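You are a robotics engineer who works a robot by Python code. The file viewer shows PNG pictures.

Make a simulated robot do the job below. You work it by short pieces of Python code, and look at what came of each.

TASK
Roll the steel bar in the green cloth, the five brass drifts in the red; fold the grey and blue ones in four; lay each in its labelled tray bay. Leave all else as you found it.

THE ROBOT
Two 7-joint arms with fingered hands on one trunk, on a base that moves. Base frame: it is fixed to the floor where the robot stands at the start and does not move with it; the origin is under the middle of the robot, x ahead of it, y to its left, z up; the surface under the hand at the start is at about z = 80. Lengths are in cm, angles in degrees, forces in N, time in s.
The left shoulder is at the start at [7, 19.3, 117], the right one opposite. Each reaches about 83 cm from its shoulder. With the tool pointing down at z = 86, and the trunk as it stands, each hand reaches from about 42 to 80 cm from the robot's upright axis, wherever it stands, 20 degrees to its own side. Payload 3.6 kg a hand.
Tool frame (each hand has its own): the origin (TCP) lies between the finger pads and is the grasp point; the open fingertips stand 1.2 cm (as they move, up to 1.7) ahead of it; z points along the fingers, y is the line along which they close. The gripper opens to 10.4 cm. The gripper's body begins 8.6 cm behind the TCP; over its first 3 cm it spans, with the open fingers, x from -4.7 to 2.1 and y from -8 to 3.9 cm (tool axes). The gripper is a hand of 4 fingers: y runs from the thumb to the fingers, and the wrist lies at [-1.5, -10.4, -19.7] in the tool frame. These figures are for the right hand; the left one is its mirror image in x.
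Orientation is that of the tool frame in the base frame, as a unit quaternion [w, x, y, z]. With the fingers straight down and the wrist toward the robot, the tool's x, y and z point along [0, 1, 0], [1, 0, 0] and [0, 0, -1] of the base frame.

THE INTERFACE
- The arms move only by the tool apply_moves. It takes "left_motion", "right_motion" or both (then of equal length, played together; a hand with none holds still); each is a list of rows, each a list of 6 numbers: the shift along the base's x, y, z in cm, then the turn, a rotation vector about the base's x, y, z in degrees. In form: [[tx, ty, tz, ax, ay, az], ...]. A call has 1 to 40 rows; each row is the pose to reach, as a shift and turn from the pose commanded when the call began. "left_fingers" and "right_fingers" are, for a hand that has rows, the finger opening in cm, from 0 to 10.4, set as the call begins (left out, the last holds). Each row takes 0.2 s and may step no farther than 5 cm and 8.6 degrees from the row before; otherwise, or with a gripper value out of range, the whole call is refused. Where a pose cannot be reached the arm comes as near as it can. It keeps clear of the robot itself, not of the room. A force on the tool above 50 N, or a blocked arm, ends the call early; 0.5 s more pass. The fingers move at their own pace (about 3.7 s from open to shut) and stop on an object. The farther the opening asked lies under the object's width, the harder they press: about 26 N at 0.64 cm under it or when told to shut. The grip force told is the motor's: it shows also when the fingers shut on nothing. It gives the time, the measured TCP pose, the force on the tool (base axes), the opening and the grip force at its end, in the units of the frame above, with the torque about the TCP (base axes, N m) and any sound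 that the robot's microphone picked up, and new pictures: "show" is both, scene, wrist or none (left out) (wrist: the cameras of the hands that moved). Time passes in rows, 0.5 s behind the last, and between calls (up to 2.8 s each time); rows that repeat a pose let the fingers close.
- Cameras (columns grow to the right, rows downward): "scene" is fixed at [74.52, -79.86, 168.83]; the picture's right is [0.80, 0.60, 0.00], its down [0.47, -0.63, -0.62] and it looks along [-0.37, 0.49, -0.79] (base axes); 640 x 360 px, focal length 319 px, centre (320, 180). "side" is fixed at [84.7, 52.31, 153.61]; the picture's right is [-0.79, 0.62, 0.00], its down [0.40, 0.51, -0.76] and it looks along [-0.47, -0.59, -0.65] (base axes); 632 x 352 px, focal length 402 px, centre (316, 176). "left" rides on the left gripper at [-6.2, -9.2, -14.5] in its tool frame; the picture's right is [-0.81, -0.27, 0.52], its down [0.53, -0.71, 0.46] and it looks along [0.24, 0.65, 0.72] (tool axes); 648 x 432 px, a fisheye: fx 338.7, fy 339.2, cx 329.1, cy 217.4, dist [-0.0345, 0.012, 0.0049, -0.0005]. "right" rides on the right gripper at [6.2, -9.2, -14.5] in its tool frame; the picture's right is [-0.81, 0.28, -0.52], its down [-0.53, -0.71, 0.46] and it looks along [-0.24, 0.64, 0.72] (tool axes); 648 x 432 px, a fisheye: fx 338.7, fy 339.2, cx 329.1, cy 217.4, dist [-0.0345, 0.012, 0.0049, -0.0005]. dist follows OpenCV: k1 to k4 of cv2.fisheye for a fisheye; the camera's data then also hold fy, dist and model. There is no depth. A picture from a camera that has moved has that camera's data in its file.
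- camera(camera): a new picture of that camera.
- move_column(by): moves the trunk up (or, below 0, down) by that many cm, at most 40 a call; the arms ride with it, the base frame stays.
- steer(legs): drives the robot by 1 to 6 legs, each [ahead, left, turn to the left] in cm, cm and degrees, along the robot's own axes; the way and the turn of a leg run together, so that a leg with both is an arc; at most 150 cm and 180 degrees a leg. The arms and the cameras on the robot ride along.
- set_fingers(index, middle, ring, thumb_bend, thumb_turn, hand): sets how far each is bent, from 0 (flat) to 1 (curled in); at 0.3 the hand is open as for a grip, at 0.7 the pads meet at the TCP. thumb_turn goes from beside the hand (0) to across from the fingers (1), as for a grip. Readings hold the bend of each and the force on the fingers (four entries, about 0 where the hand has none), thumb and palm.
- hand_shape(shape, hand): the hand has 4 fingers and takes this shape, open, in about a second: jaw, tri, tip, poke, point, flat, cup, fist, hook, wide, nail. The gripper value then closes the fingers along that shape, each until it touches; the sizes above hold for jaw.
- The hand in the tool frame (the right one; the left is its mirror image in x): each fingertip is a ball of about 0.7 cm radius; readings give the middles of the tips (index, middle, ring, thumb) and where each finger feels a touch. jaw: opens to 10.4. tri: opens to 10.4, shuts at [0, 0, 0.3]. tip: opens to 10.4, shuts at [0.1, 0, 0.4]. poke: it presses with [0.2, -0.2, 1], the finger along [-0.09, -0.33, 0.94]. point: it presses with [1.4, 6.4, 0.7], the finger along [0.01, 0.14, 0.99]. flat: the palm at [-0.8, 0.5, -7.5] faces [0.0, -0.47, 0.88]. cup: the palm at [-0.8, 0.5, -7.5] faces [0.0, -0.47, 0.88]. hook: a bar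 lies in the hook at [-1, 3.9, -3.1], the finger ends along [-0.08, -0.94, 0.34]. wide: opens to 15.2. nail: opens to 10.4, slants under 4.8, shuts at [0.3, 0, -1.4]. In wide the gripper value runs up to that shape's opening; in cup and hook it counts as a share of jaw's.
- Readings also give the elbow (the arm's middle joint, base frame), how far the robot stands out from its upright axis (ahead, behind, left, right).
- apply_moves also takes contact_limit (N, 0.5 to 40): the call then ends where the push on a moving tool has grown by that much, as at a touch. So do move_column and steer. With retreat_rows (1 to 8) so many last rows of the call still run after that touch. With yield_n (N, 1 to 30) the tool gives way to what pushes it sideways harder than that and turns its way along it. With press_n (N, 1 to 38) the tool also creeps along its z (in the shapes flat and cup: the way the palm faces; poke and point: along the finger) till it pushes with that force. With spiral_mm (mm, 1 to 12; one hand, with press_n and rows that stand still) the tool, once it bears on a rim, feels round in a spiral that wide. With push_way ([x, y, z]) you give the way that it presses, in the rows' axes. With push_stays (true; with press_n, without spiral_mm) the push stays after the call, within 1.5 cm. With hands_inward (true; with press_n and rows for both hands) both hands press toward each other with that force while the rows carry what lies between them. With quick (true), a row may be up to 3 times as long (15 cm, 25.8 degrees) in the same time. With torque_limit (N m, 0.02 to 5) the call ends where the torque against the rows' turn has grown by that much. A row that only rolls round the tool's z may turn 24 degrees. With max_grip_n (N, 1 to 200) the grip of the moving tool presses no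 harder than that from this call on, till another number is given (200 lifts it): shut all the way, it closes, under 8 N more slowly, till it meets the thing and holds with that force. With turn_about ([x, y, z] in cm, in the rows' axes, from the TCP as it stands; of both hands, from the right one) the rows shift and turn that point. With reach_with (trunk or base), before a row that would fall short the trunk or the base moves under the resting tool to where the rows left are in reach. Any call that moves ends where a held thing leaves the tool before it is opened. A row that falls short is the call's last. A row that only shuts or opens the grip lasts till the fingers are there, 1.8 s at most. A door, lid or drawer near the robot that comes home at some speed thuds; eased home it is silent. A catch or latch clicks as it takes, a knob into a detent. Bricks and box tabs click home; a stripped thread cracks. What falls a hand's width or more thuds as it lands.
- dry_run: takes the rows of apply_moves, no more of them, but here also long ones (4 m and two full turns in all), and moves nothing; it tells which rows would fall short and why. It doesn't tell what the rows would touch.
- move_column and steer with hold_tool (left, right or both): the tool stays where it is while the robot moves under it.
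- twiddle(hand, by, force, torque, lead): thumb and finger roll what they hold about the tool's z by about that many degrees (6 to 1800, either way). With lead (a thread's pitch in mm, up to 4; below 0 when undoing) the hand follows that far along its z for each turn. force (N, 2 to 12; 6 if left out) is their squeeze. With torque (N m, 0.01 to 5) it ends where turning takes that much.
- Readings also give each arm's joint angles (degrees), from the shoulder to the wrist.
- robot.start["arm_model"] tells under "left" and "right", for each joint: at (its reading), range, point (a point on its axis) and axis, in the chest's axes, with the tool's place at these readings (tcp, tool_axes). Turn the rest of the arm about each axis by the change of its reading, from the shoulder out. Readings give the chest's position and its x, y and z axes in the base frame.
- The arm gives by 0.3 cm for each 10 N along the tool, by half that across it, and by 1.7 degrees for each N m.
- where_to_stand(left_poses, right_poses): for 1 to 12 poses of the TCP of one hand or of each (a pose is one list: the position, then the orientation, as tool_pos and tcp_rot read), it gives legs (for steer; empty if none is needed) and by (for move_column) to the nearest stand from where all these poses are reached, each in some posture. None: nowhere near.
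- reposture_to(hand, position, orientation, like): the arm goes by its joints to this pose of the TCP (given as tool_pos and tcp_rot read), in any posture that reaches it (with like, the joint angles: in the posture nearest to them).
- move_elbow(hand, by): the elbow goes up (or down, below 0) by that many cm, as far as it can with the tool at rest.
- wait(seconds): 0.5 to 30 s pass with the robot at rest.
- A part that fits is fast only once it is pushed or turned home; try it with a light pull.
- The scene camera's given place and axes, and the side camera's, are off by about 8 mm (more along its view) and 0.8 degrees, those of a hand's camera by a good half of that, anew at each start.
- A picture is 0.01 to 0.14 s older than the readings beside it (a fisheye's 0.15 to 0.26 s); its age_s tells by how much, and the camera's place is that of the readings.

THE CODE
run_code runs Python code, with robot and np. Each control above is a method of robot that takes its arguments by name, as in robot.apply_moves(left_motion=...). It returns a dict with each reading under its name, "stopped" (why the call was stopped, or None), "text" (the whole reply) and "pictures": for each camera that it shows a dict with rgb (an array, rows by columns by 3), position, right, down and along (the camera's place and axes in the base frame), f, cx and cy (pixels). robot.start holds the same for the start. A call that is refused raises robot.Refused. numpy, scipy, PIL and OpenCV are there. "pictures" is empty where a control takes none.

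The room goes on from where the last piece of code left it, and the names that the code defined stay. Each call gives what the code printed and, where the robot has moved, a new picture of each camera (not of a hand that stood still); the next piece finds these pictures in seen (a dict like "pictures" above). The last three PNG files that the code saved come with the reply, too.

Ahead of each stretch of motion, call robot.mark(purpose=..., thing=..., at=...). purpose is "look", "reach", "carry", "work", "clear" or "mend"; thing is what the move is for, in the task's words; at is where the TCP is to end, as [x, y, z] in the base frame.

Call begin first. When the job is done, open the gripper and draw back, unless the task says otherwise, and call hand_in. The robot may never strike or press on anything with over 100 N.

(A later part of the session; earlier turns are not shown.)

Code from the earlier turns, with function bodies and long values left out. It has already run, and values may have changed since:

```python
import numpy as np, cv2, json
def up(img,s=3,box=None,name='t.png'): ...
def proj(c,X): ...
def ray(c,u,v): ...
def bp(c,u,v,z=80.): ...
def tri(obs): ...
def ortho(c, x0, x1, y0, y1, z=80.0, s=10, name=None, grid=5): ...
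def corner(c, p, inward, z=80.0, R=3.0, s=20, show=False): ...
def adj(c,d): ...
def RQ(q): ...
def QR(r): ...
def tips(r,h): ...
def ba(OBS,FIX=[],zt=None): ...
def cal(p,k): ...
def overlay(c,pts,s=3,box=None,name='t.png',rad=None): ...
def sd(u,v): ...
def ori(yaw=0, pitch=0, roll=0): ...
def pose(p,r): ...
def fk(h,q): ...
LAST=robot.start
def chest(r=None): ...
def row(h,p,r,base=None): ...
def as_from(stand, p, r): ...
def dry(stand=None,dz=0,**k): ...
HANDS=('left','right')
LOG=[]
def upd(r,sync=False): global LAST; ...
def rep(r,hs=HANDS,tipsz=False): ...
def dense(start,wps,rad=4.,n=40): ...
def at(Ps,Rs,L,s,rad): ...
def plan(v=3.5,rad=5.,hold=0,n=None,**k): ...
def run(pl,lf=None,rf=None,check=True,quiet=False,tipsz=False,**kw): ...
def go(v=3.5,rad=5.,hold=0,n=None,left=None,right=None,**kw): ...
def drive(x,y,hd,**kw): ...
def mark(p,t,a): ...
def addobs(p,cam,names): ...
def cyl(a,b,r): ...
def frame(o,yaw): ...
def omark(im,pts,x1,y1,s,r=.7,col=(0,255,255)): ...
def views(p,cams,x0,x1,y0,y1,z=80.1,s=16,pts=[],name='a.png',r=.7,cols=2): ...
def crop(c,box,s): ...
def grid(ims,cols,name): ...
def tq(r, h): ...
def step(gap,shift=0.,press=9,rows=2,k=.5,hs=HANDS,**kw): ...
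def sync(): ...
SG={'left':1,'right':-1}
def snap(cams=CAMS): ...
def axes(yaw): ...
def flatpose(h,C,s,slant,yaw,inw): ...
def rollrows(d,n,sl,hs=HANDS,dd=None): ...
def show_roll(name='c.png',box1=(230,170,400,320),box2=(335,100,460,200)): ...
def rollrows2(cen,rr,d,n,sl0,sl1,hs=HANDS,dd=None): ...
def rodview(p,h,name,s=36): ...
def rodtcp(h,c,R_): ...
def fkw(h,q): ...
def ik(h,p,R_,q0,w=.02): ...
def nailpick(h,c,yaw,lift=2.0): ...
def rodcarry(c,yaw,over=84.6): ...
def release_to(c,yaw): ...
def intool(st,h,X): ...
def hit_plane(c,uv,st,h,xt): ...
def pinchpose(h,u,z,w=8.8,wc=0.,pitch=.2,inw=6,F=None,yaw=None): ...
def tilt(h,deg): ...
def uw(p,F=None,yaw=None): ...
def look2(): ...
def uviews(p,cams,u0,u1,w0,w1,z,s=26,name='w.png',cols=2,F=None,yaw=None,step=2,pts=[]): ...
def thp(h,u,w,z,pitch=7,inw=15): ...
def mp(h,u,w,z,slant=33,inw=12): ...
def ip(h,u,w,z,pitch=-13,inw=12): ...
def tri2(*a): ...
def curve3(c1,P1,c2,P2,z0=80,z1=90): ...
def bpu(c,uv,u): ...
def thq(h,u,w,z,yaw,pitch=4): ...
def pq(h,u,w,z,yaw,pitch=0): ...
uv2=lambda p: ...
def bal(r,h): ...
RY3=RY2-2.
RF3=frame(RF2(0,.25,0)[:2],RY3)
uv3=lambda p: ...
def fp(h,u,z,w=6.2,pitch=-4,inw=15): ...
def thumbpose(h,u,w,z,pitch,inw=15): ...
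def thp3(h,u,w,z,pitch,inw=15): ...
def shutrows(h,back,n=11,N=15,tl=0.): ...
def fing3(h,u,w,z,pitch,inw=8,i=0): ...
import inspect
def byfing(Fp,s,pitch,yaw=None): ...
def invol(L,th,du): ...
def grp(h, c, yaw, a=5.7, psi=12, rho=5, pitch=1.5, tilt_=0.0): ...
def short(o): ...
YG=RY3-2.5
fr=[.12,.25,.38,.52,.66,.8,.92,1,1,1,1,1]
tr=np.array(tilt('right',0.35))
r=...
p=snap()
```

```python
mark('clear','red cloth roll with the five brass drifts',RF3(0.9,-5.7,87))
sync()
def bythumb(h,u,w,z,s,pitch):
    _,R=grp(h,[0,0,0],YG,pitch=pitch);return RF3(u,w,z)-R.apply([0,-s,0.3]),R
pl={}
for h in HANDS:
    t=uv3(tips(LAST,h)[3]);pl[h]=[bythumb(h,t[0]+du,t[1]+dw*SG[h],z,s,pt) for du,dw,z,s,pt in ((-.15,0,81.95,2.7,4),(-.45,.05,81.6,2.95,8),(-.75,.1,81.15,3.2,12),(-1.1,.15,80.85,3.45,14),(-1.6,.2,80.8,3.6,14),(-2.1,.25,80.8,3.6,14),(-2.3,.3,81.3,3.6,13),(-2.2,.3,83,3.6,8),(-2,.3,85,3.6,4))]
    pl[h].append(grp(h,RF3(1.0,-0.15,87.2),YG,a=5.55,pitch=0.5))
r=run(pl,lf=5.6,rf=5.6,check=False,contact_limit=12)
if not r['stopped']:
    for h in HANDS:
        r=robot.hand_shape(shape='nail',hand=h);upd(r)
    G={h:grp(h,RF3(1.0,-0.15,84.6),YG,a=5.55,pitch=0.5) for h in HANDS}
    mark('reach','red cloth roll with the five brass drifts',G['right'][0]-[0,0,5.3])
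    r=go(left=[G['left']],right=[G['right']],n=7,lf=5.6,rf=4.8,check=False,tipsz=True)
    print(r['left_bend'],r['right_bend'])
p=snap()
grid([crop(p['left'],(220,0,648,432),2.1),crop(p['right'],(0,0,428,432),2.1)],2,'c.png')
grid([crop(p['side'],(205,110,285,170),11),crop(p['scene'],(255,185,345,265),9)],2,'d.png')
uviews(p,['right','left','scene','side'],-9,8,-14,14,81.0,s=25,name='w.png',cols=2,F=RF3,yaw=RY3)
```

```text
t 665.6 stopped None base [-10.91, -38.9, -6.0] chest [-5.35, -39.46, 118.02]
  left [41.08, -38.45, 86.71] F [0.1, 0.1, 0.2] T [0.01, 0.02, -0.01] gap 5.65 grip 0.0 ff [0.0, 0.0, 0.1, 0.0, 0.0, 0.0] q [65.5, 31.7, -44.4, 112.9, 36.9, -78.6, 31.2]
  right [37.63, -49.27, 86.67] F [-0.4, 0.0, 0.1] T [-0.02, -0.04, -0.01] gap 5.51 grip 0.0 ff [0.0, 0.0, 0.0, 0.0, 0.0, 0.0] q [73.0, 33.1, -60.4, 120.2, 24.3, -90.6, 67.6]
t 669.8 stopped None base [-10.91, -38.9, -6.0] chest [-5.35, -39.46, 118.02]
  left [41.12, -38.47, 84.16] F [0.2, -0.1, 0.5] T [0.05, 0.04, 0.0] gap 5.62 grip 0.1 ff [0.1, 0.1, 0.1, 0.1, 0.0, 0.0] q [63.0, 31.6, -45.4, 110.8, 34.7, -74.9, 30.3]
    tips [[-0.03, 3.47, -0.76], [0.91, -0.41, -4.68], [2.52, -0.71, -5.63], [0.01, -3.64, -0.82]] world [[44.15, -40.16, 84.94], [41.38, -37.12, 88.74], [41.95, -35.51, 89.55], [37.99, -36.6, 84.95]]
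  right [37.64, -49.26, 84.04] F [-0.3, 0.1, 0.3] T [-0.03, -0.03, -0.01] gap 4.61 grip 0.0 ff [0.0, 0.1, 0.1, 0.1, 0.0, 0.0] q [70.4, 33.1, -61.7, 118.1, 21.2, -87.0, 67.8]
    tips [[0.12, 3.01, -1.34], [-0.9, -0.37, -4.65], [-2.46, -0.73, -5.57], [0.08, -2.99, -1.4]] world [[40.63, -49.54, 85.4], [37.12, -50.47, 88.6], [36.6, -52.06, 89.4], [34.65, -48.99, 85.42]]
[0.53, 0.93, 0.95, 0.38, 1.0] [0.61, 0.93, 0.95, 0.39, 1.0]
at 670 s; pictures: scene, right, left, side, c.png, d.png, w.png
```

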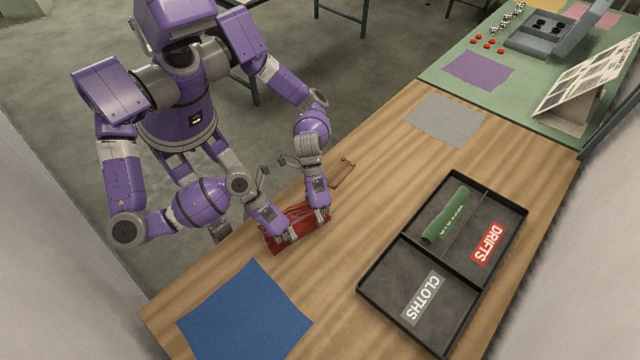

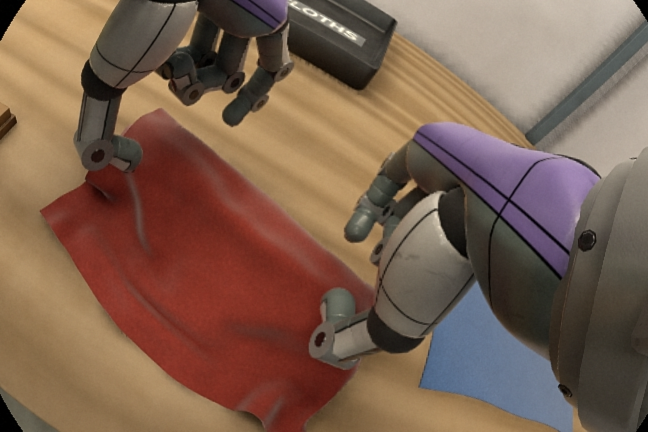

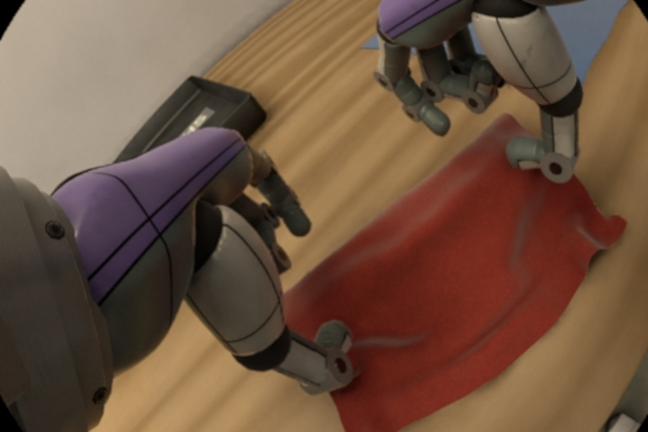

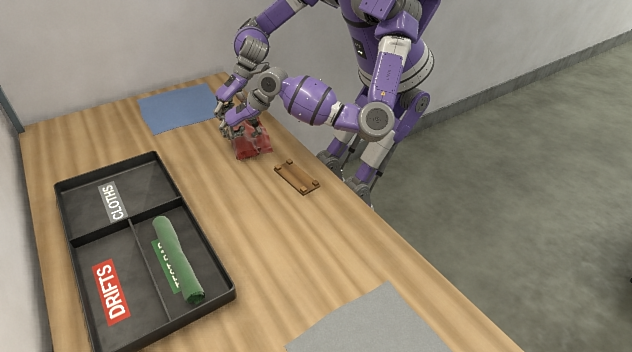

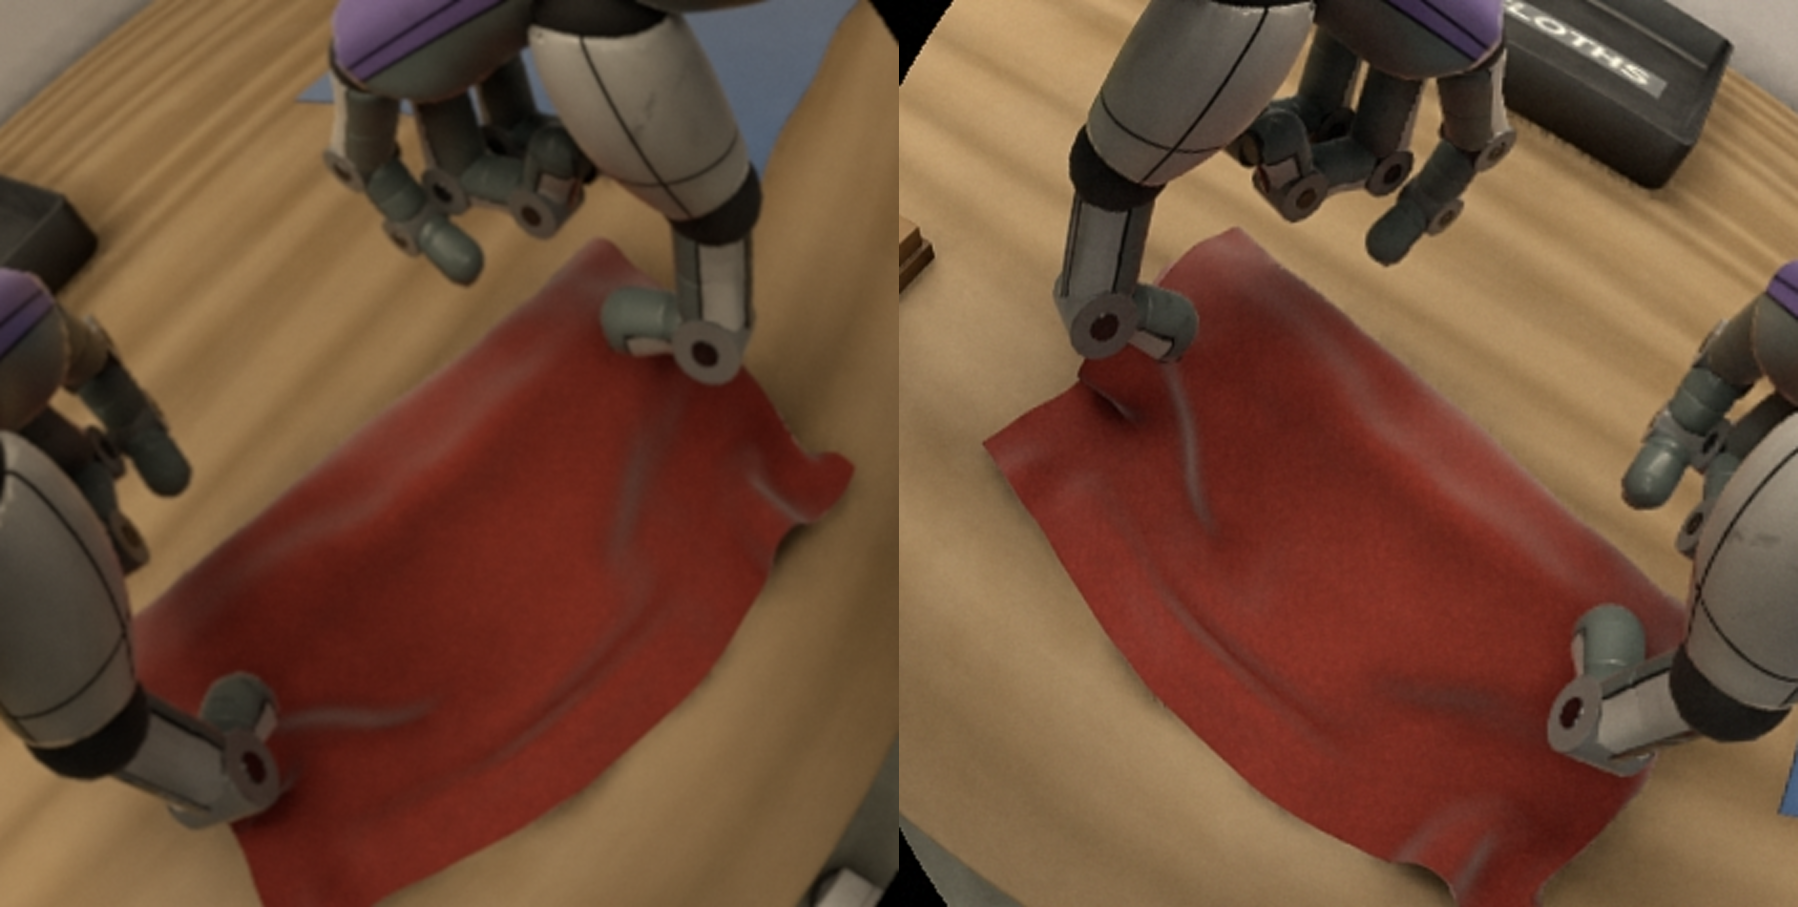

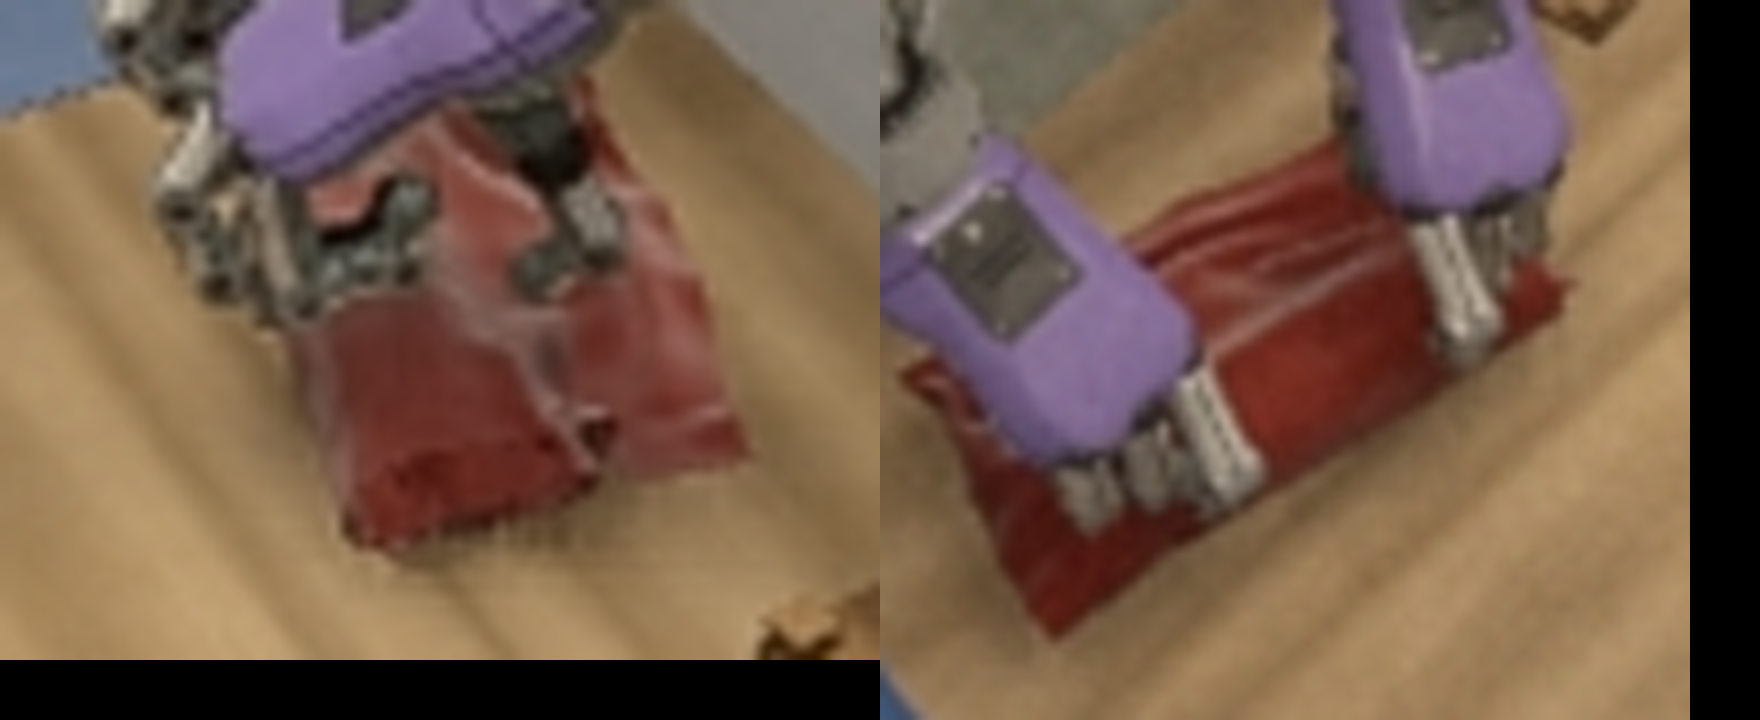

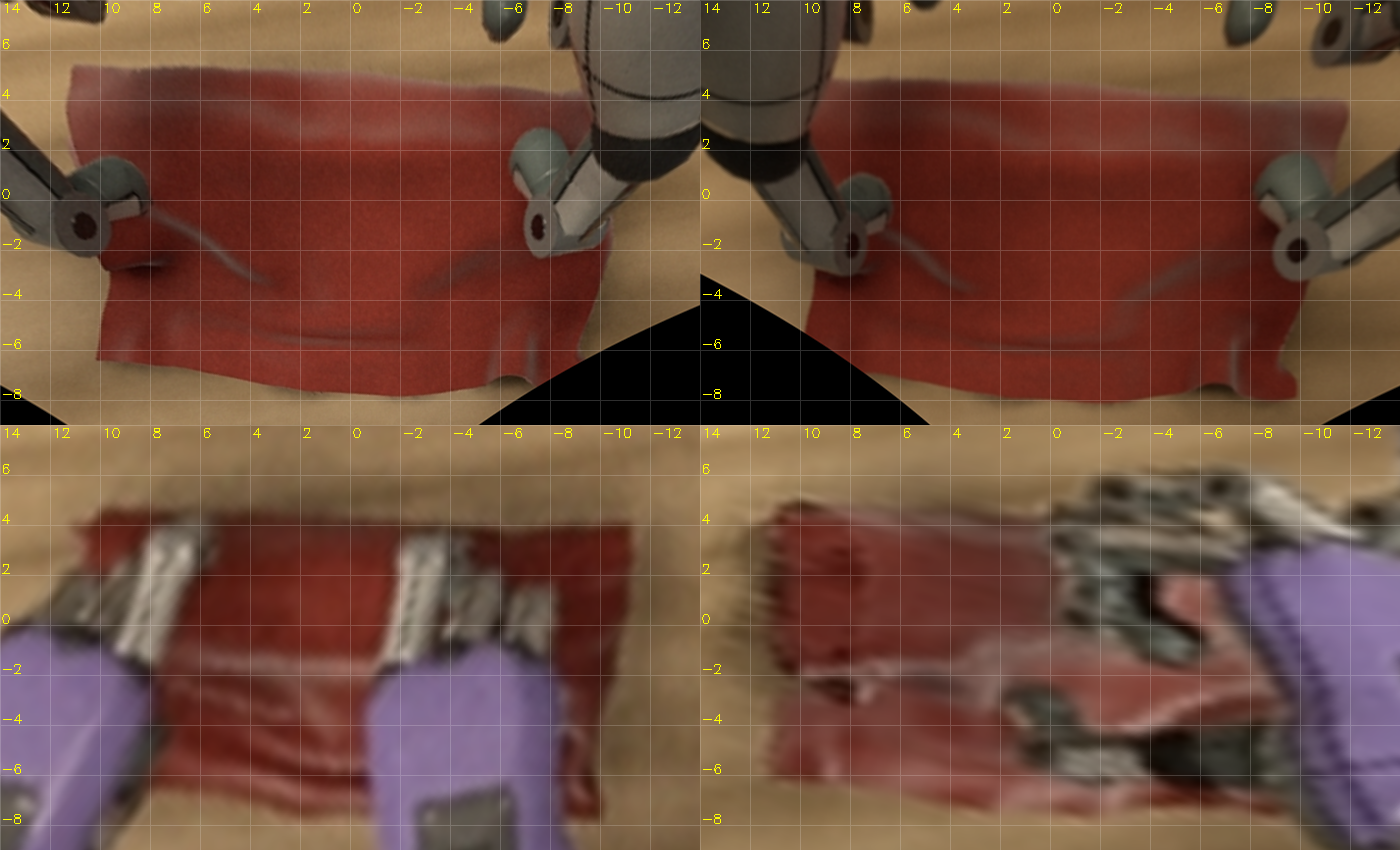

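```python
p=snap()
views(p,['right','left','scene','side'],18,48,-62,-24,z=80.05,s=18,name='a.png',cols=2)
c=cal(p,'scene')
for uv in ((255,104),(345,52),(228,62)): print(uv,np.round(bp(c,*uv,0),0))
views(p,['scene'],-90,40,-110,40,z=0,s=6,name='b.png',cols=1)
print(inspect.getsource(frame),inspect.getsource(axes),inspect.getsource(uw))
```

```text
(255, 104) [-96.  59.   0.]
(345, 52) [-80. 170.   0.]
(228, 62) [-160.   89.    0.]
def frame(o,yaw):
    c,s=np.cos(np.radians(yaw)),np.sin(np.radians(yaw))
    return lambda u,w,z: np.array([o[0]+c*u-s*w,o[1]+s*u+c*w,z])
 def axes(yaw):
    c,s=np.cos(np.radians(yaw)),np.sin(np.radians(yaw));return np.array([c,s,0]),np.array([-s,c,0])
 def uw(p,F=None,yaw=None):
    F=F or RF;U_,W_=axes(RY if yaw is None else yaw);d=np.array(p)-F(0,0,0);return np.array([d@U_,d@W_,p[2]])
at 670 s; pictures: a.png, b.png
```

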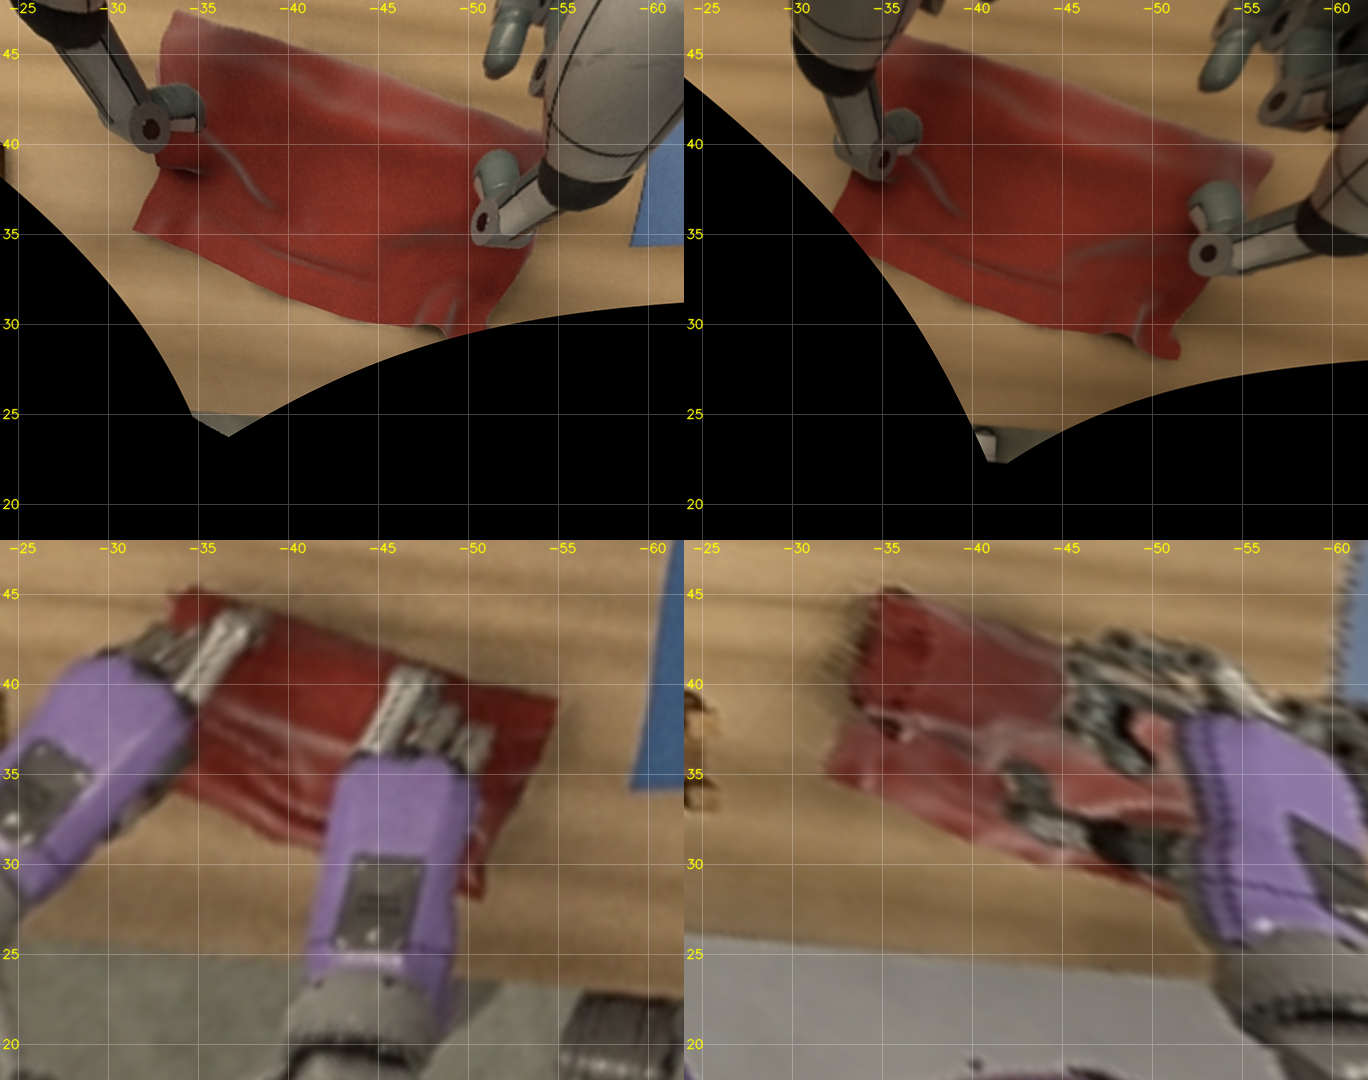

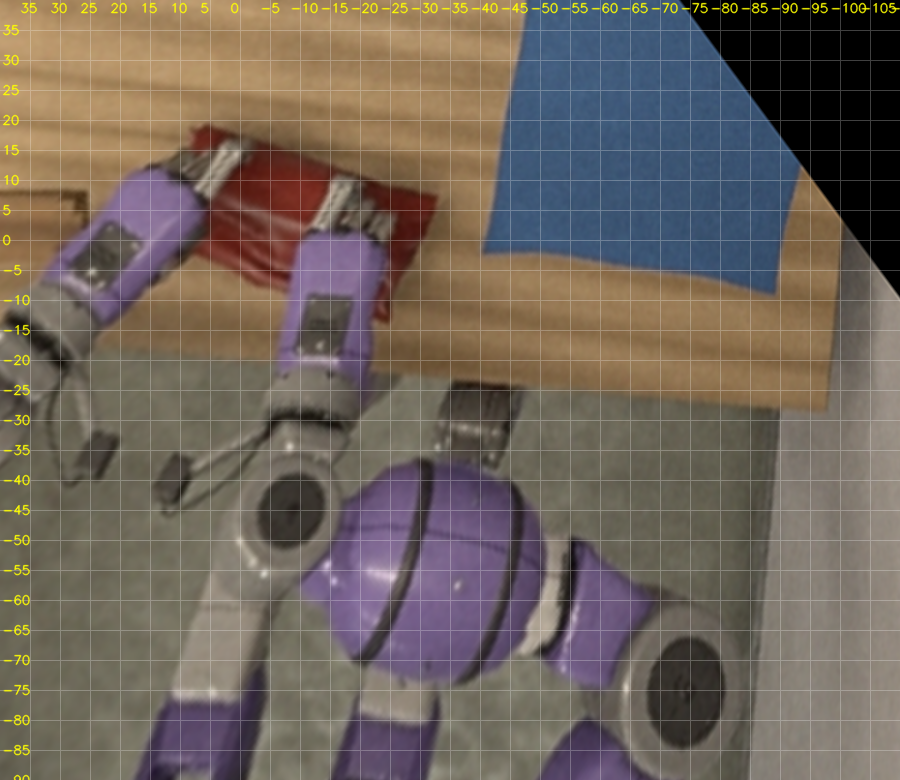

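```python
sync()
p=snap()
grid([crop(p['scene'],(0,0,640,360),1.5),crop(p['side'],(0,0,632,352),1.5)],1,'a.png')
grid([p['left']['rgb'],p['right']['rgb']],2,'b.png')
uviews(p,['scene','side'],-16,12,-16,16,81.0,s=26,name='w.png',F=RF3,yaw=RY3)
rep(LAST,tipsz=True)
```

```text
t 669.8 stopped None base [-10.91, -38.9, -6.0] chest [-5.35, -39.46, 118.02]
  left [41.12, -38.47, 84.16] F [0.2, -0.1, 0.5] T [0.05, 0.04, 0.0] gap 5.62 grip 0.1 ff [0.1, 0.1, 0.1, 0.1, 0.0, 0.0] q [63.0, 31.6, -45.4, 110.8, 34.7, -74.9, 30.3]
    tips [[-0.03, 3.47, -0.76], [0.91, -0.41, -4.68], [2.52, -0.71, -5.63], [0.01, -3.64, -0.82]] world [[44.15, -40.16, 84.94], [41.38, -37.12, 88.74], [41.95, -35.51, 89.55], [37.99, -36.6, 84.95]]
  right [37.64, -49.26, 84.04] F [-0.3, 0.1, 0.3] T [-0.03, -0.03, -0.01] gap 4.61 grip 0.0 ff [0.0, 0.1, 0.1, 0.1, 0.0, 0.0] q [70.4, 33.1, -61.7, 118.1, 21.2, -87.0, 67.8]
    tips [[0.12, 3.01, -1.34], [-0.9, -0.37, -4.65], [-2.46, -0.73, -5.57], [0.08, -2.99, -1.4]] world [[40.63, -49.54, 85.4], [37.12, -50.47, 88.6], [36.6, -52.06, 89.4], [34.65, -48.99, 85.42]]
at 670 s; pictures: a.png, b.png, w.png
```

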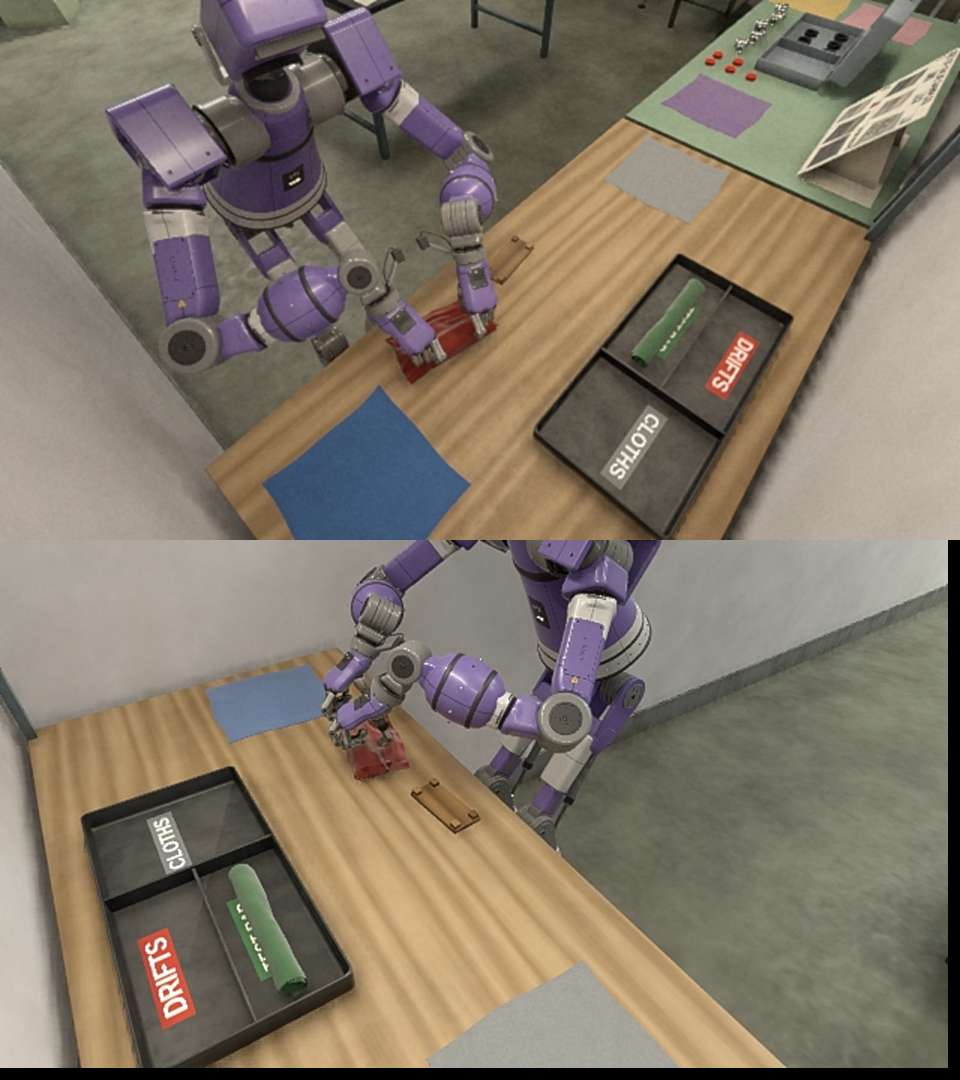

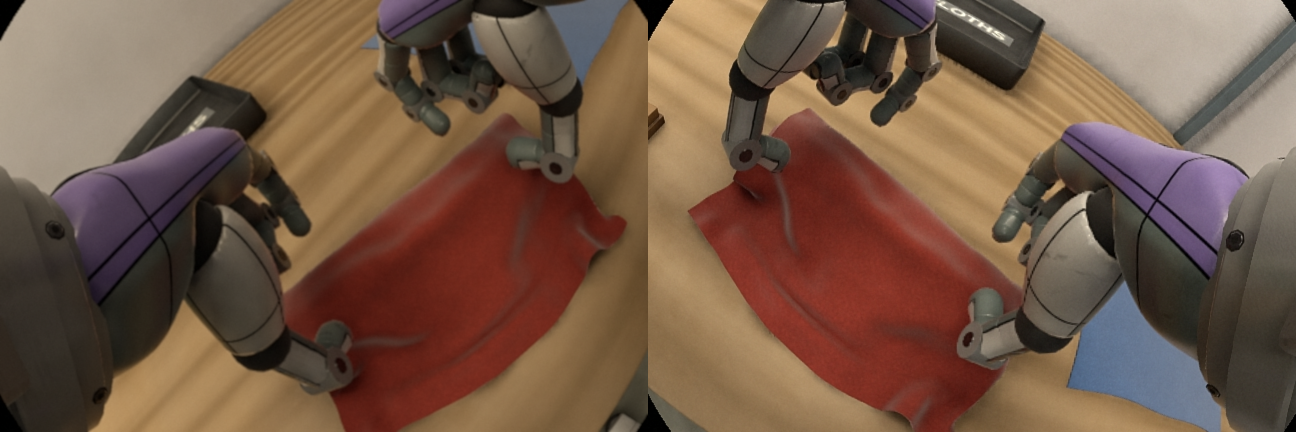

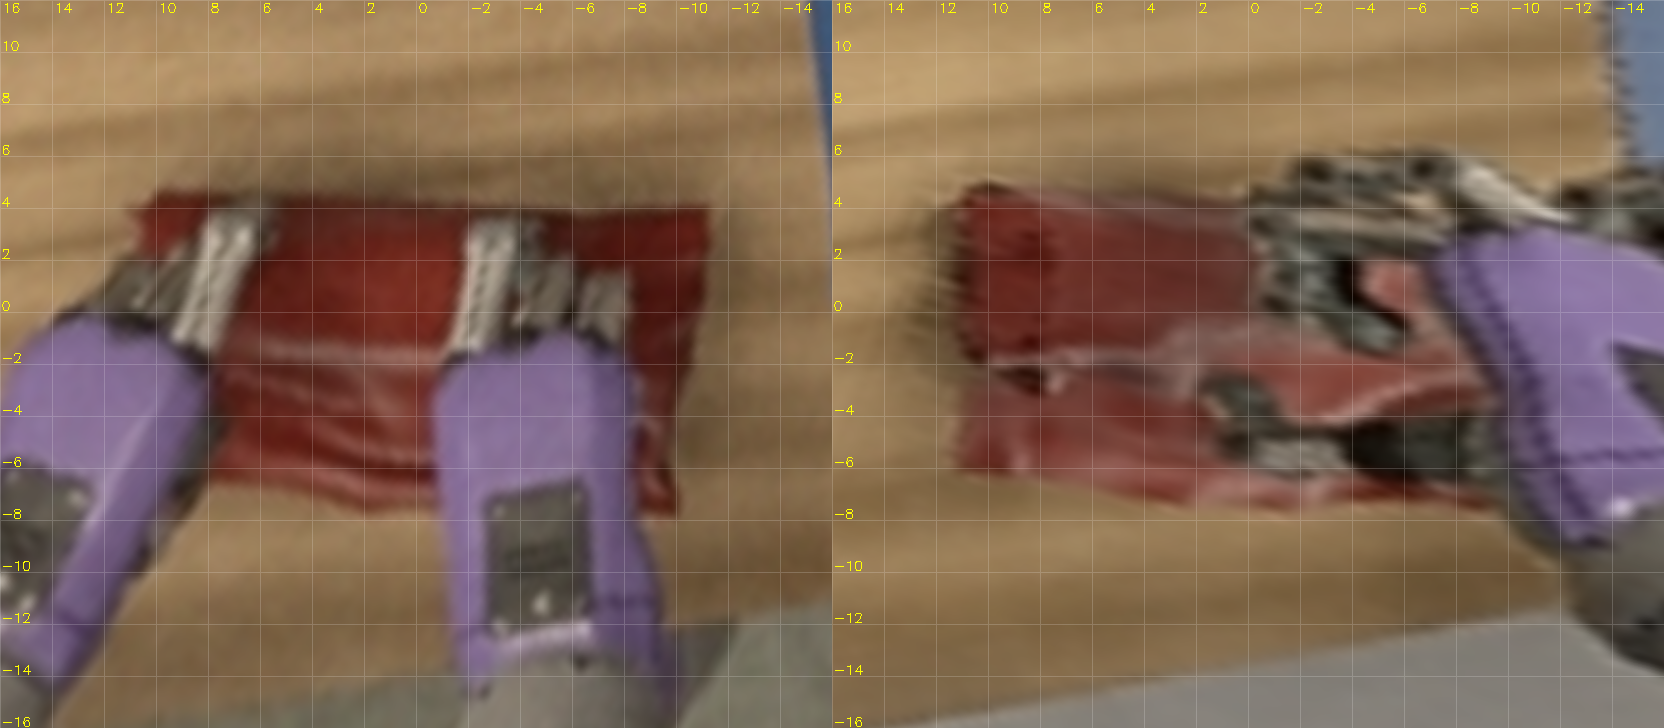

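```python
rows=[]
for r in LOG:
    for h in HANDS:
        k=h+'_fingertips'
        if k in r and r.get(h+'_finger_force',9)<0.6 and max(r[h+'_finger forces'])<0.4:
            T=np.array(r[k]);
            if abs(T[1,1]-T[0,1])<.4 and T[1,2]>-.2:
                T=T.copy();T[:,0]*=(1 if h=='right' else -1);rows.append(np.r_[r[h+'_finger_gap'],T.ravel()])
rows=np.array(rows);rows=rows[np.argsort(rows[:,0])]
last=-1
for q in rows:
    if q[0]-last>.35: print(q.round(2).tolist());last=q[0]
print(len(rows))
print(robot.start['arm_model']['right'])
print([k for k in LAST.keys()])
print(LAST['text'])
```

```text
[0.83, 0.62, 1.68, 0.4, -1.13, 1.48, 0.41, -2.79, 1.18, -0.01, -0.04, -0.37, 0.26]
[1.19, 0.59, 1.51, 0.35, -1.08, 1.58, 0.28, -2.68, 1.2, 0.0, -0.03, -0.49, 0.16]
[1.98, 0.57, 1.68, 0.32, -1.04, 1.68, 0.42, -2.79, 1.82, 0.02, -0.07, -1.82, 0.32]
[2.34, 0.61, 1.74, 0.26, -1.15, 1.82, 0.42, -2.66, 1.83, -0.01, -0.03, -1.97, 0.23]
[2.81, 0.65, 2.1, 0.38, -1.08, 2.16, 0.43, -2.85, 2.07, 0.19, 0.01, -2.21, 0.31]
[3.17, 0.64, 2.38, 0.49, -1.11, 2.34, 0.39, -2.79, 2.31, -0.06, 0.02, -2.44, 0.29]
[3.56, 0.58, 2.6, 0.39, -0.97, 2.65, 0.35, -2.65, 2.69, 0.03, -0.02, -2.7, 0.28]
[3.92, 0.61, 2.71, 0.4, -1.09, 2.57, 0.44, -2.69, 2.71, -0.01, 0.0, -2.83, 0.32]
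[4.28, 0.65, 2.86, 0.37, -1.13, 3.01, 0.41, -2.71, 3.02, -0.01, 0.05, -3.11, 0.33]
[4.64, 0.59, 3.14, 0.41, -1.02, 3.08, 0.35, -2.83, 3.09, -0.01, 0.04, -3.21, 0.35]
[5.0, 0.64, 3.19, 0.41, -1.12, 3.17, 0.37, -2.75, 3.34, 0.01, 0.0, -3.28, 0.27]
[5.36, 0.57, 3.44, 0.42, -1.06, 3.43, 0.43, -2.74, 3.54, 0.09, -0.03, -3.52, 0.27]
[5.9, 0.55, 3.76, 0.38, -1.04, 3.68, 0.43, -2.67, 3.81, 0.07, 0.02, -3.8, 0.31]
[6.34, 0.61, 3.82, 0.39, -1.09, 3.9, 0.38, -2.78, 4.0, -0.05, 0.03, -3.99, 0.26]
[7.02, 0.59, 4.15, 0.33, -1.08, 4.1, 0.41, -2.84, 4.31, 0.13, 0.0, -4.45, 0.34]
[7.7, 0.54, 4.53, 0.41, -1.15, 4.61, 0.41, -2.69, 4.66, 0.07, -0.02, -4.67, 0.29]
[8.14, 0.53, 4.92, 0.31, -1.19, 4.99, 0.42, -2.83, 4.94, 0.09, -0.01, -4.92, 0.36]
[8.5, 0.61, 4.77, 0.36, -1.13, 4.92, 0.38, -2.83, 4.93, 0.11, -0.04, -5.01, 0.28]
[9.32, 0.5, 5.49, 0.38, -1.09, 5.63, 0.4, -2.66, 5.63, 0.01, -0.01, -5.75, 0.2]
[9.68, 0.65, 5.87, 0.28, -0.96, 5.98, 0.39, -2.68, 5.95, 0.01, -0.01, -5.87, 0.25]
[10.15, 0.63, 5.82, 0.3, -1.1, 5.9, 0.41, -2.85, 5.9, -0.06, -0.05, -5.92, 0.19]
203
{'at': [-4.76, 37.28, 55.1, 143.7, 62.81, -90.32, 5.82], 'range': [[-66.0, 170.0], [-23.0, 147.0], [-147.0, 147.0], [2.0, 144.0], [-164.0, 164.0], [-115.0, 115.0], [-172.0, 172.0]], 'point': [[2.0, -12.46, 0.0], [2.0, -19.26, 0.0], [1.38, -24.93, -7.42], [1.72, -40.06, -23.43], [6.87, -41.7, -15.42], [15.0, -39.71, 2.29], [19.99, -39.71, -0.04]], 'axis': [[0.0, -1.0, 0.0], [-0.9966, 0.0, 0.0829], [-0.066, -0.6057, -0.7929], [-0.7886, -0.4552, 0.4133], [0.415, 0.1019, 0.9041], [0.0431, -0.9948, 0.0923], [0.9064, 0.0001, -0.4224]], 'slides': [False, False, False, False, False, False, False], 'tcp': [33.49, -38.21, -10.22], 'tool_axes': [[-0.0003, 1.0, -0.0003], [0.8828, 0.0004, 0.4697], [0.4697, -0.0002, -0.8828]]}
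['stopped', 'text', 'time', 'left_tool_pos', 'left_tcp_rot', 'left_contact_force', 'left_torque', 'left_finger_gap', 'left_finger_force', 'left_shape', 'left_bend', 'left_finger forces', 'left_fingertips', 'left_joint angles', 'left_elbow', 'right_tool_pos', 'right_tcp_rot', 'right_contact_force', 'right_torque', 'right_finger_gap', 'right_finger_force', 'right_shape', 'right_bend', 'right_finger forces', 'right_fingertips', 'right_joint angles', 'right_elbow', "left joints allow a turn about the tool's z of", "right joints allow a turn about the tool's z of", 'trunk travel left (down, up)', 'robot x, y, heading', 'stands out', 'chest position', 'chest axes', 'stops so far', 'pictures']
time: 669.8
left_tool_pos: [41.12, -38.47, 84.16]
left_tcp_rot: [0.024, 0.864, 0.502, -0.035]
left_contact_force: [0.2, -0.1, 0.5]
left_torque: [0.05, 0.04, 0.0]
left_finger_gap: 5.62
left_finger_force: 0.1
left_shape: nail
left_bend: [0.53, 0.93, 0.95, 0.38, 1.0]
left_finger forces: [0.1, 0.1, 0.1, 0.1, 0.0, 0.0]
left_fingertips: [[-0.03, 3.47, -0.76], [0.91, -0.41, -4.68], [2.52, -0.71, -5.63], [0.01, -3.64, -0.82]]
left_joint angles: [63.0, 31.6, -45.4, 110.8, 34.7, -74.9, 30.3]
left_elbow: [17.4, -7.8, 95.6]
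right_tool_pos: [37.64, -49.26, 84.04]
right_tcp_rot: [-0.024, 0.741, 0.671, 0.031]
right_contact_force: [-0.3, 0.1, 0.3]
right_torque: [-0.03, -0.03, -0.01]
right_finger_gap: 4.61
right_finger_force: 0.0
right_shape: nail
right_bend: [0.61, 0.93, 0.95, 0.39, 1.0]
right_finger forces: [0.0, 0.1, 0.1, 0.1, 0.0, 0.0]
right_fingertips: [[0.12, 3.01, -1.34], [-0.9, -0.37, -4.65], [-2.46, -0.73, -5.57], [0.08, -2.99, -1.4]]
right_joint angles: [70.4, 33.1, -61.7, 118.1, 21.2, -87.0, 67.8]
right_elbow: [12.4, -75.6, 97.7]
left joints allow a turn about the tool's z of: [190.0, -60.0]
right joints allow a turn about the tool's z of: [40.0, -230.0]
trunk travel left (down, up): [-40.4, 13.2]
robot x, y, heading: [-10.91, -38.9, -6.0]
stands out: [58.0, 26.0, 41.0, 41.0]
chest position: [-5.35, -39.46, 118.02]
chest axes: [[0.8789, -0.0908, -0.4683], [0.1028, 0.9947, 0.0], [0.4659, -0.0481, 0.8835]]
stops so far: 2
at 670 s; pictures: none, as the robot has not moved
```

```python
EY=-4.6;EF=frame((24.4,-43.0),EY);EU,EW=axes(EY)
def jawtips(h,o):
    yf=o/2+.72;yt=o/2+.8;s=1 if h=='right' else -1
    return np.array([[.6*s,yf,.38],[-1.1*s,yf,.41],[-2.75*s,yf+.05,.03],[0,-yt,.3]])
GP=dict(a=5.25,psi=10,rho=7.5,pitch=0.)
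def scoop(h,o,th,uth,zf=80.85,wc=-0.5,yaw=EY,F=EF):
    p,R=grp(h,[0,0,0],yaw,tilt_=th,**GP);T=p+R.apply(jawtips(h,o));U_,W_=axes(yaw)
    c=F(uth,wc,0)-U_*(T[3]@U_);c[2]=zf-T[:3,2].min()
    return p+c,R
def wt(h,pose,o): return pose[0]+pose[1].apply(jawtips(h,o))
def euv(P): P=np.atleast_2d(P);d=P-EF(0,0,0);return np.c_[d@EU,d@EW,P[:,2]].round(2)
ST=[(7,1),(7,18),(5.7,22),(4.4,28),(3.2,35),(2.2,43)]
for o,th in ST:
    ps={h:scoop(h,o,th,-.85) for h in HANDS}
    cam={h:ps[h][0]+ps[h][1].apply([6.2*(1 if h=='right' else -1),-9.2,-14.5]) for h in HANDS}
    print(o,th,ps['right'][0].round(2),euv(wt('right',ps['right'],o)).tolist(),'cam',np.linalg.norm(cam['left']-cam['right']).round(2))
for bx in (-22,-27,-32,-37):
    print('--- base',bx)
    dry(stand=(bx,-38.9,-5.),**{h:[scoop(h,o,th,-.85) for o,th in ST] for h in HANDS})
```

```text
7 1 [ 27.31 -49.    81.32] [[7.43, -4.38, 81.1], [7.73, -6.04, 80.85], [8.07, -7.69, 81.02], [-0.85, -6.46, 80.95]] cam 5.32
7 18 [ 27.02 -48.98  80.03] [[7.03, -4.38, 81.0], [7.39, -6.04, 80.85], [7.66, -7.69, 81.11], [-0.85, -6.46, 78.44]] cam 5.32
5.7 22 [ 26.31 -48.92  79.98] [[5.65, -4.5, 80.97], [6.01, -6.15, 80.85], [6.27, -7.8, 81.13], [-0.85, -6.35, 78.35]] cam 5.32
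4.4 28 [ 25.56 -48.86  79.9 ] [[4.21, -4.61, 80.94], [4.58, -6.26, 80.85], [4.81, -7.92, 81.15], [-0.85, -6.23, 78.25]] cam 5.32
3.2 35 [ 24.86 -48.81  79.89] [[2.87, -4.71, 80.89], [3.26, -6.37, 80.85], [3.44, -8.02, 81.18], [-0.85, -6.13, 78.28]] cam 5.32
2.2 43 [ 24.26 -48.76  79.92] [[1.75, -4.8, 80.85], [2.14, -6.46, 80.87], [2.28, -8.11, 81.22], [-0.85, -6.04, 78.42]] cam 5.32
--- base -22
every row is in reach
left fingertips at the last pose, as now bent (base frame): [[38.1, -39.8, 82.8], [33.1, -37.2, 83.1], [32.8, -35.5, 83.6], [33.0, -38.0, 78.1]]
right fingertips at the last pose, as now bent (base frame): [[36.4, -49.3, 83.0], [31.8, -50.8, 83.2], [31.3, -52.5, 83.6], [32.0, -49.9, 79.0]]
--- base -27
every row is in reach
left fingertips at the last pose, as now bent (base frame): [[43.1, -39.9, 82.8], [38.1, -37.3, 83.1], [37.8, -35.6, 83.6], [38.0, -38.1, 78.1]]
right fingertips at the last pose, as now bent (base frame): [[41.4, -49.4, 83.0], [36.8, -50.9, 83.2], [36.3, -52.6, 83.6], [37.0, -50.0, 79.0]]
--- base -32
every row is in reach
left fingertips at the last pose, as now bent (base frame): [[48.1, -40.0, 82.8], [43.1, -37.4, 83.1], [42.8, -35.6, 83.6], [43.0, -38.2, 78.1]]
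right fingertips at the last pose, as now bent (base frame): [[46.4, -49.5, 83.0], [41.8, -51.0, 83.2], [41.3, -52.7, 83.6], [42.0, -50.1, 79.0]]
--- base -37
every row is in reach
left fingertips at the last pose, as now bent (base frame): [[53.1, -40.1, 82.8], [48.1, -37.5, 83.1], [47.8, -35.7, 83.6], [48.0, -38.3, 78.1]]
right fingertips at the last pose, as now bent (base frame): [[51.4, -49.5, 83.0], [46.8, -51.1, 83.2], [46.3, -52.8, 83.6], [47.0, -50.1, 79.0]]
at 670 s; pictures: scene, side
```

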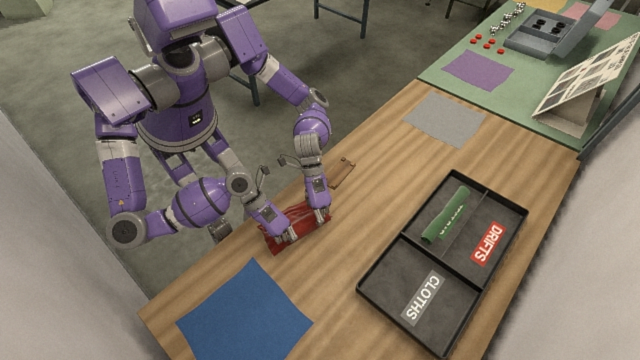

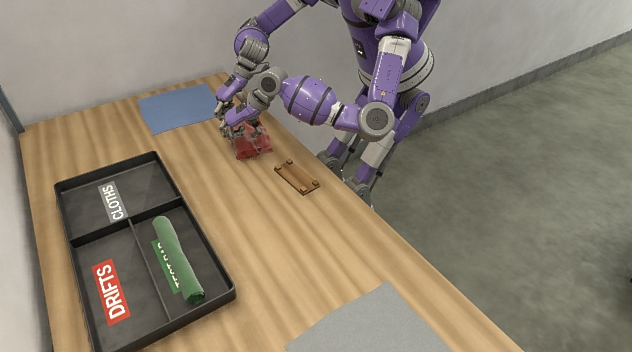

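```python
C0=RF3(1.2,-0.15,0)
GP['pitch']=0.
def astr(h,c,yaw,z,th=1.):
    return grp(h,[c[0],c[1],z],yaw,tilt_=th,**GP)
mark('reach','red roll of drifts',astr('right',C0,YG,81.4)[0])
go(**{h:[astr(h,C0,YG,86.6)] for h in HANDS},quiet=True)
for h in HANDS: r=robot.hand_shape(shape='jaw',hand=h);upd(r)
r=drive(-25,-36.8,-5,hold_tool='both')
print(r['right_elbow'],r['left_elbow'])
```

```text
t 676.9 stopped None base [-24.34, -37.11, -5.0] chest [-19.43, -37.23, 118.11]
  left [41.09, -38.83, 86.6] F [0.3, 0.2, 0.1] T [-0.01, 0.04, -0.02] gap 9.79 grip 0.1 ff [0.0, 0.0, 0.1, 0.0, 0.1, 0.0] q [81.4, 16.2, -44.8, 71.2, 43.8, -65.5, 14.1]
  right [37.85, -48.77, 86.66] F [-0.5, 0.1, 0.0] T [-0.03, -0.07, -0.02] gap 10.04 grip 0.0 ff [0.0, 0.1, 0.0, 0.1, 0.1, 0.1] q [82.0, 24.3, -56.4, 86.8, 29.9, -73.8, 55.5]
[4.5, -69.3, 101.2] [10.2, -13.7, 100.7]
at 677 s; pictures: scene, right, left, side
```

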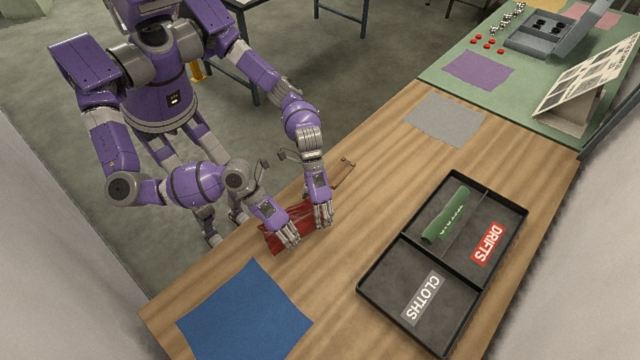

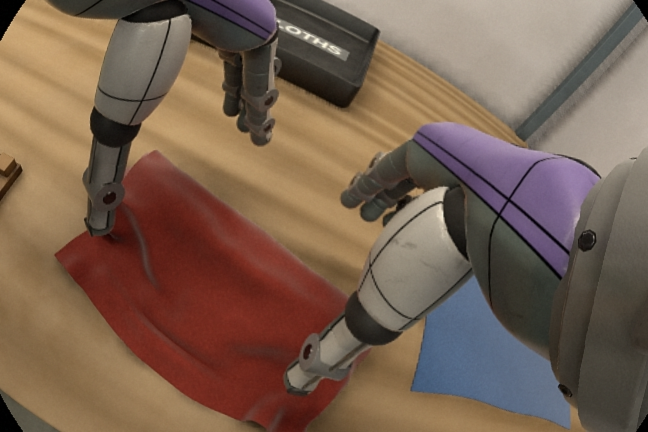

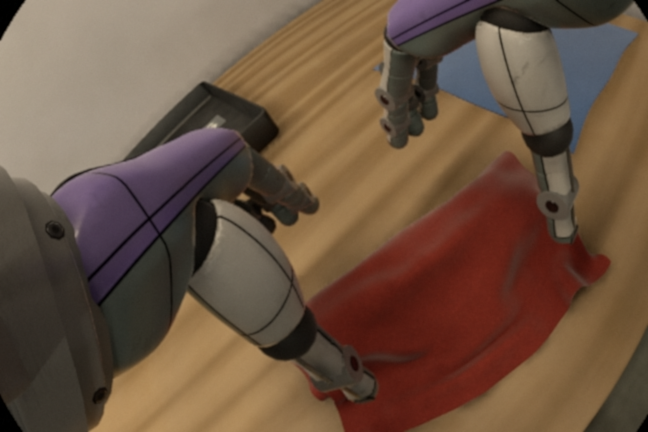

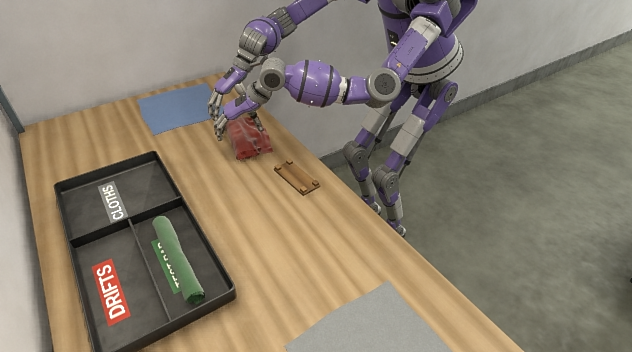

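```python
o=7.6
for h in HANDS: print(wt(h,astr(h,C0,YG,81.3,1.8),o).round(2).tolist())
go(**{h:[astr(h,C0,YG,83.6,1.8)] for h in HANDS},lf=o,rf=o,v=1.0,quiet=True)
r=go(**{h:[astr(h,C0,YG,81.28,1.8)] for h in HANDS},v=.5,contact_limit=4,tipsz=True)
for h in HANDS: print(h,bal(r,h))
```

```text
[[44.82, -41.57, 81.14], [45.62, -40.09, 80.9], [46.45, -38.62, 81.07], [37.06, -36.76, 80.86]]
[[42.46, -48.86, 81.14], [42.23, -50.53, 80.9], [42.04, -52.2, 81.07], [33.35, -48.19, 80.86]]
t 680.3 stopped None base [-24.35, -37.11, -5.0] chest [-19.46, -37.25, 118.11]
  left [41.15, -38.88, 81.31] F [0.4, 0.2, 0.2] T [0.0, 0.05, -0.03] gap 7.78 grip 0.1 ff [0.1, 0.1, 0.0, 0.0, 0.1, 0.1] q [77.5, 14.9, -45.7, 66.3, 41.6, -58.0, 11.5]
    tips [[-0.59, 4.5, 0.42], [1.12, 4.46, 0.37], [2.73, 4.54, 0.05], [0.07, -4.61, 0.35]] world [[44.83, -41.56, 81.11], [45.6, -40.04, 80.95], [46.44, -38.63, 81.07], [37.11, -36.7, 80.81]]
  right [37.85, -48.89, 81.32] F [-0.3, 0.2, 0.2] T [-0.04, -0.02, -0.02] gap 7.74 grip 0.0 ff [0.1, 0.0, 0.1, 0.1, 0.0, 0.0] q [77.3, 23.3, -57.6, 82.4, 25.3, -66.6, 55.9]
    tips [[0.61, 4.46, 0.4], [-1.06, 4.51, 0.41], [-2.84, 4.61, 0.01], [-0.01, -4.62, 0.28]] world [[42.37, -48.87, 81.13], [42.19, -50.51, 80.9], [42.03, -52.33, 81.07], [33.29, -48.22, 80.91]]
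left (np.float64(0.2), np.float64(0.0))
right (np.float64(0.3), np.float64(-0.1))
at 680 s; pictures: scene, right, left, side
```

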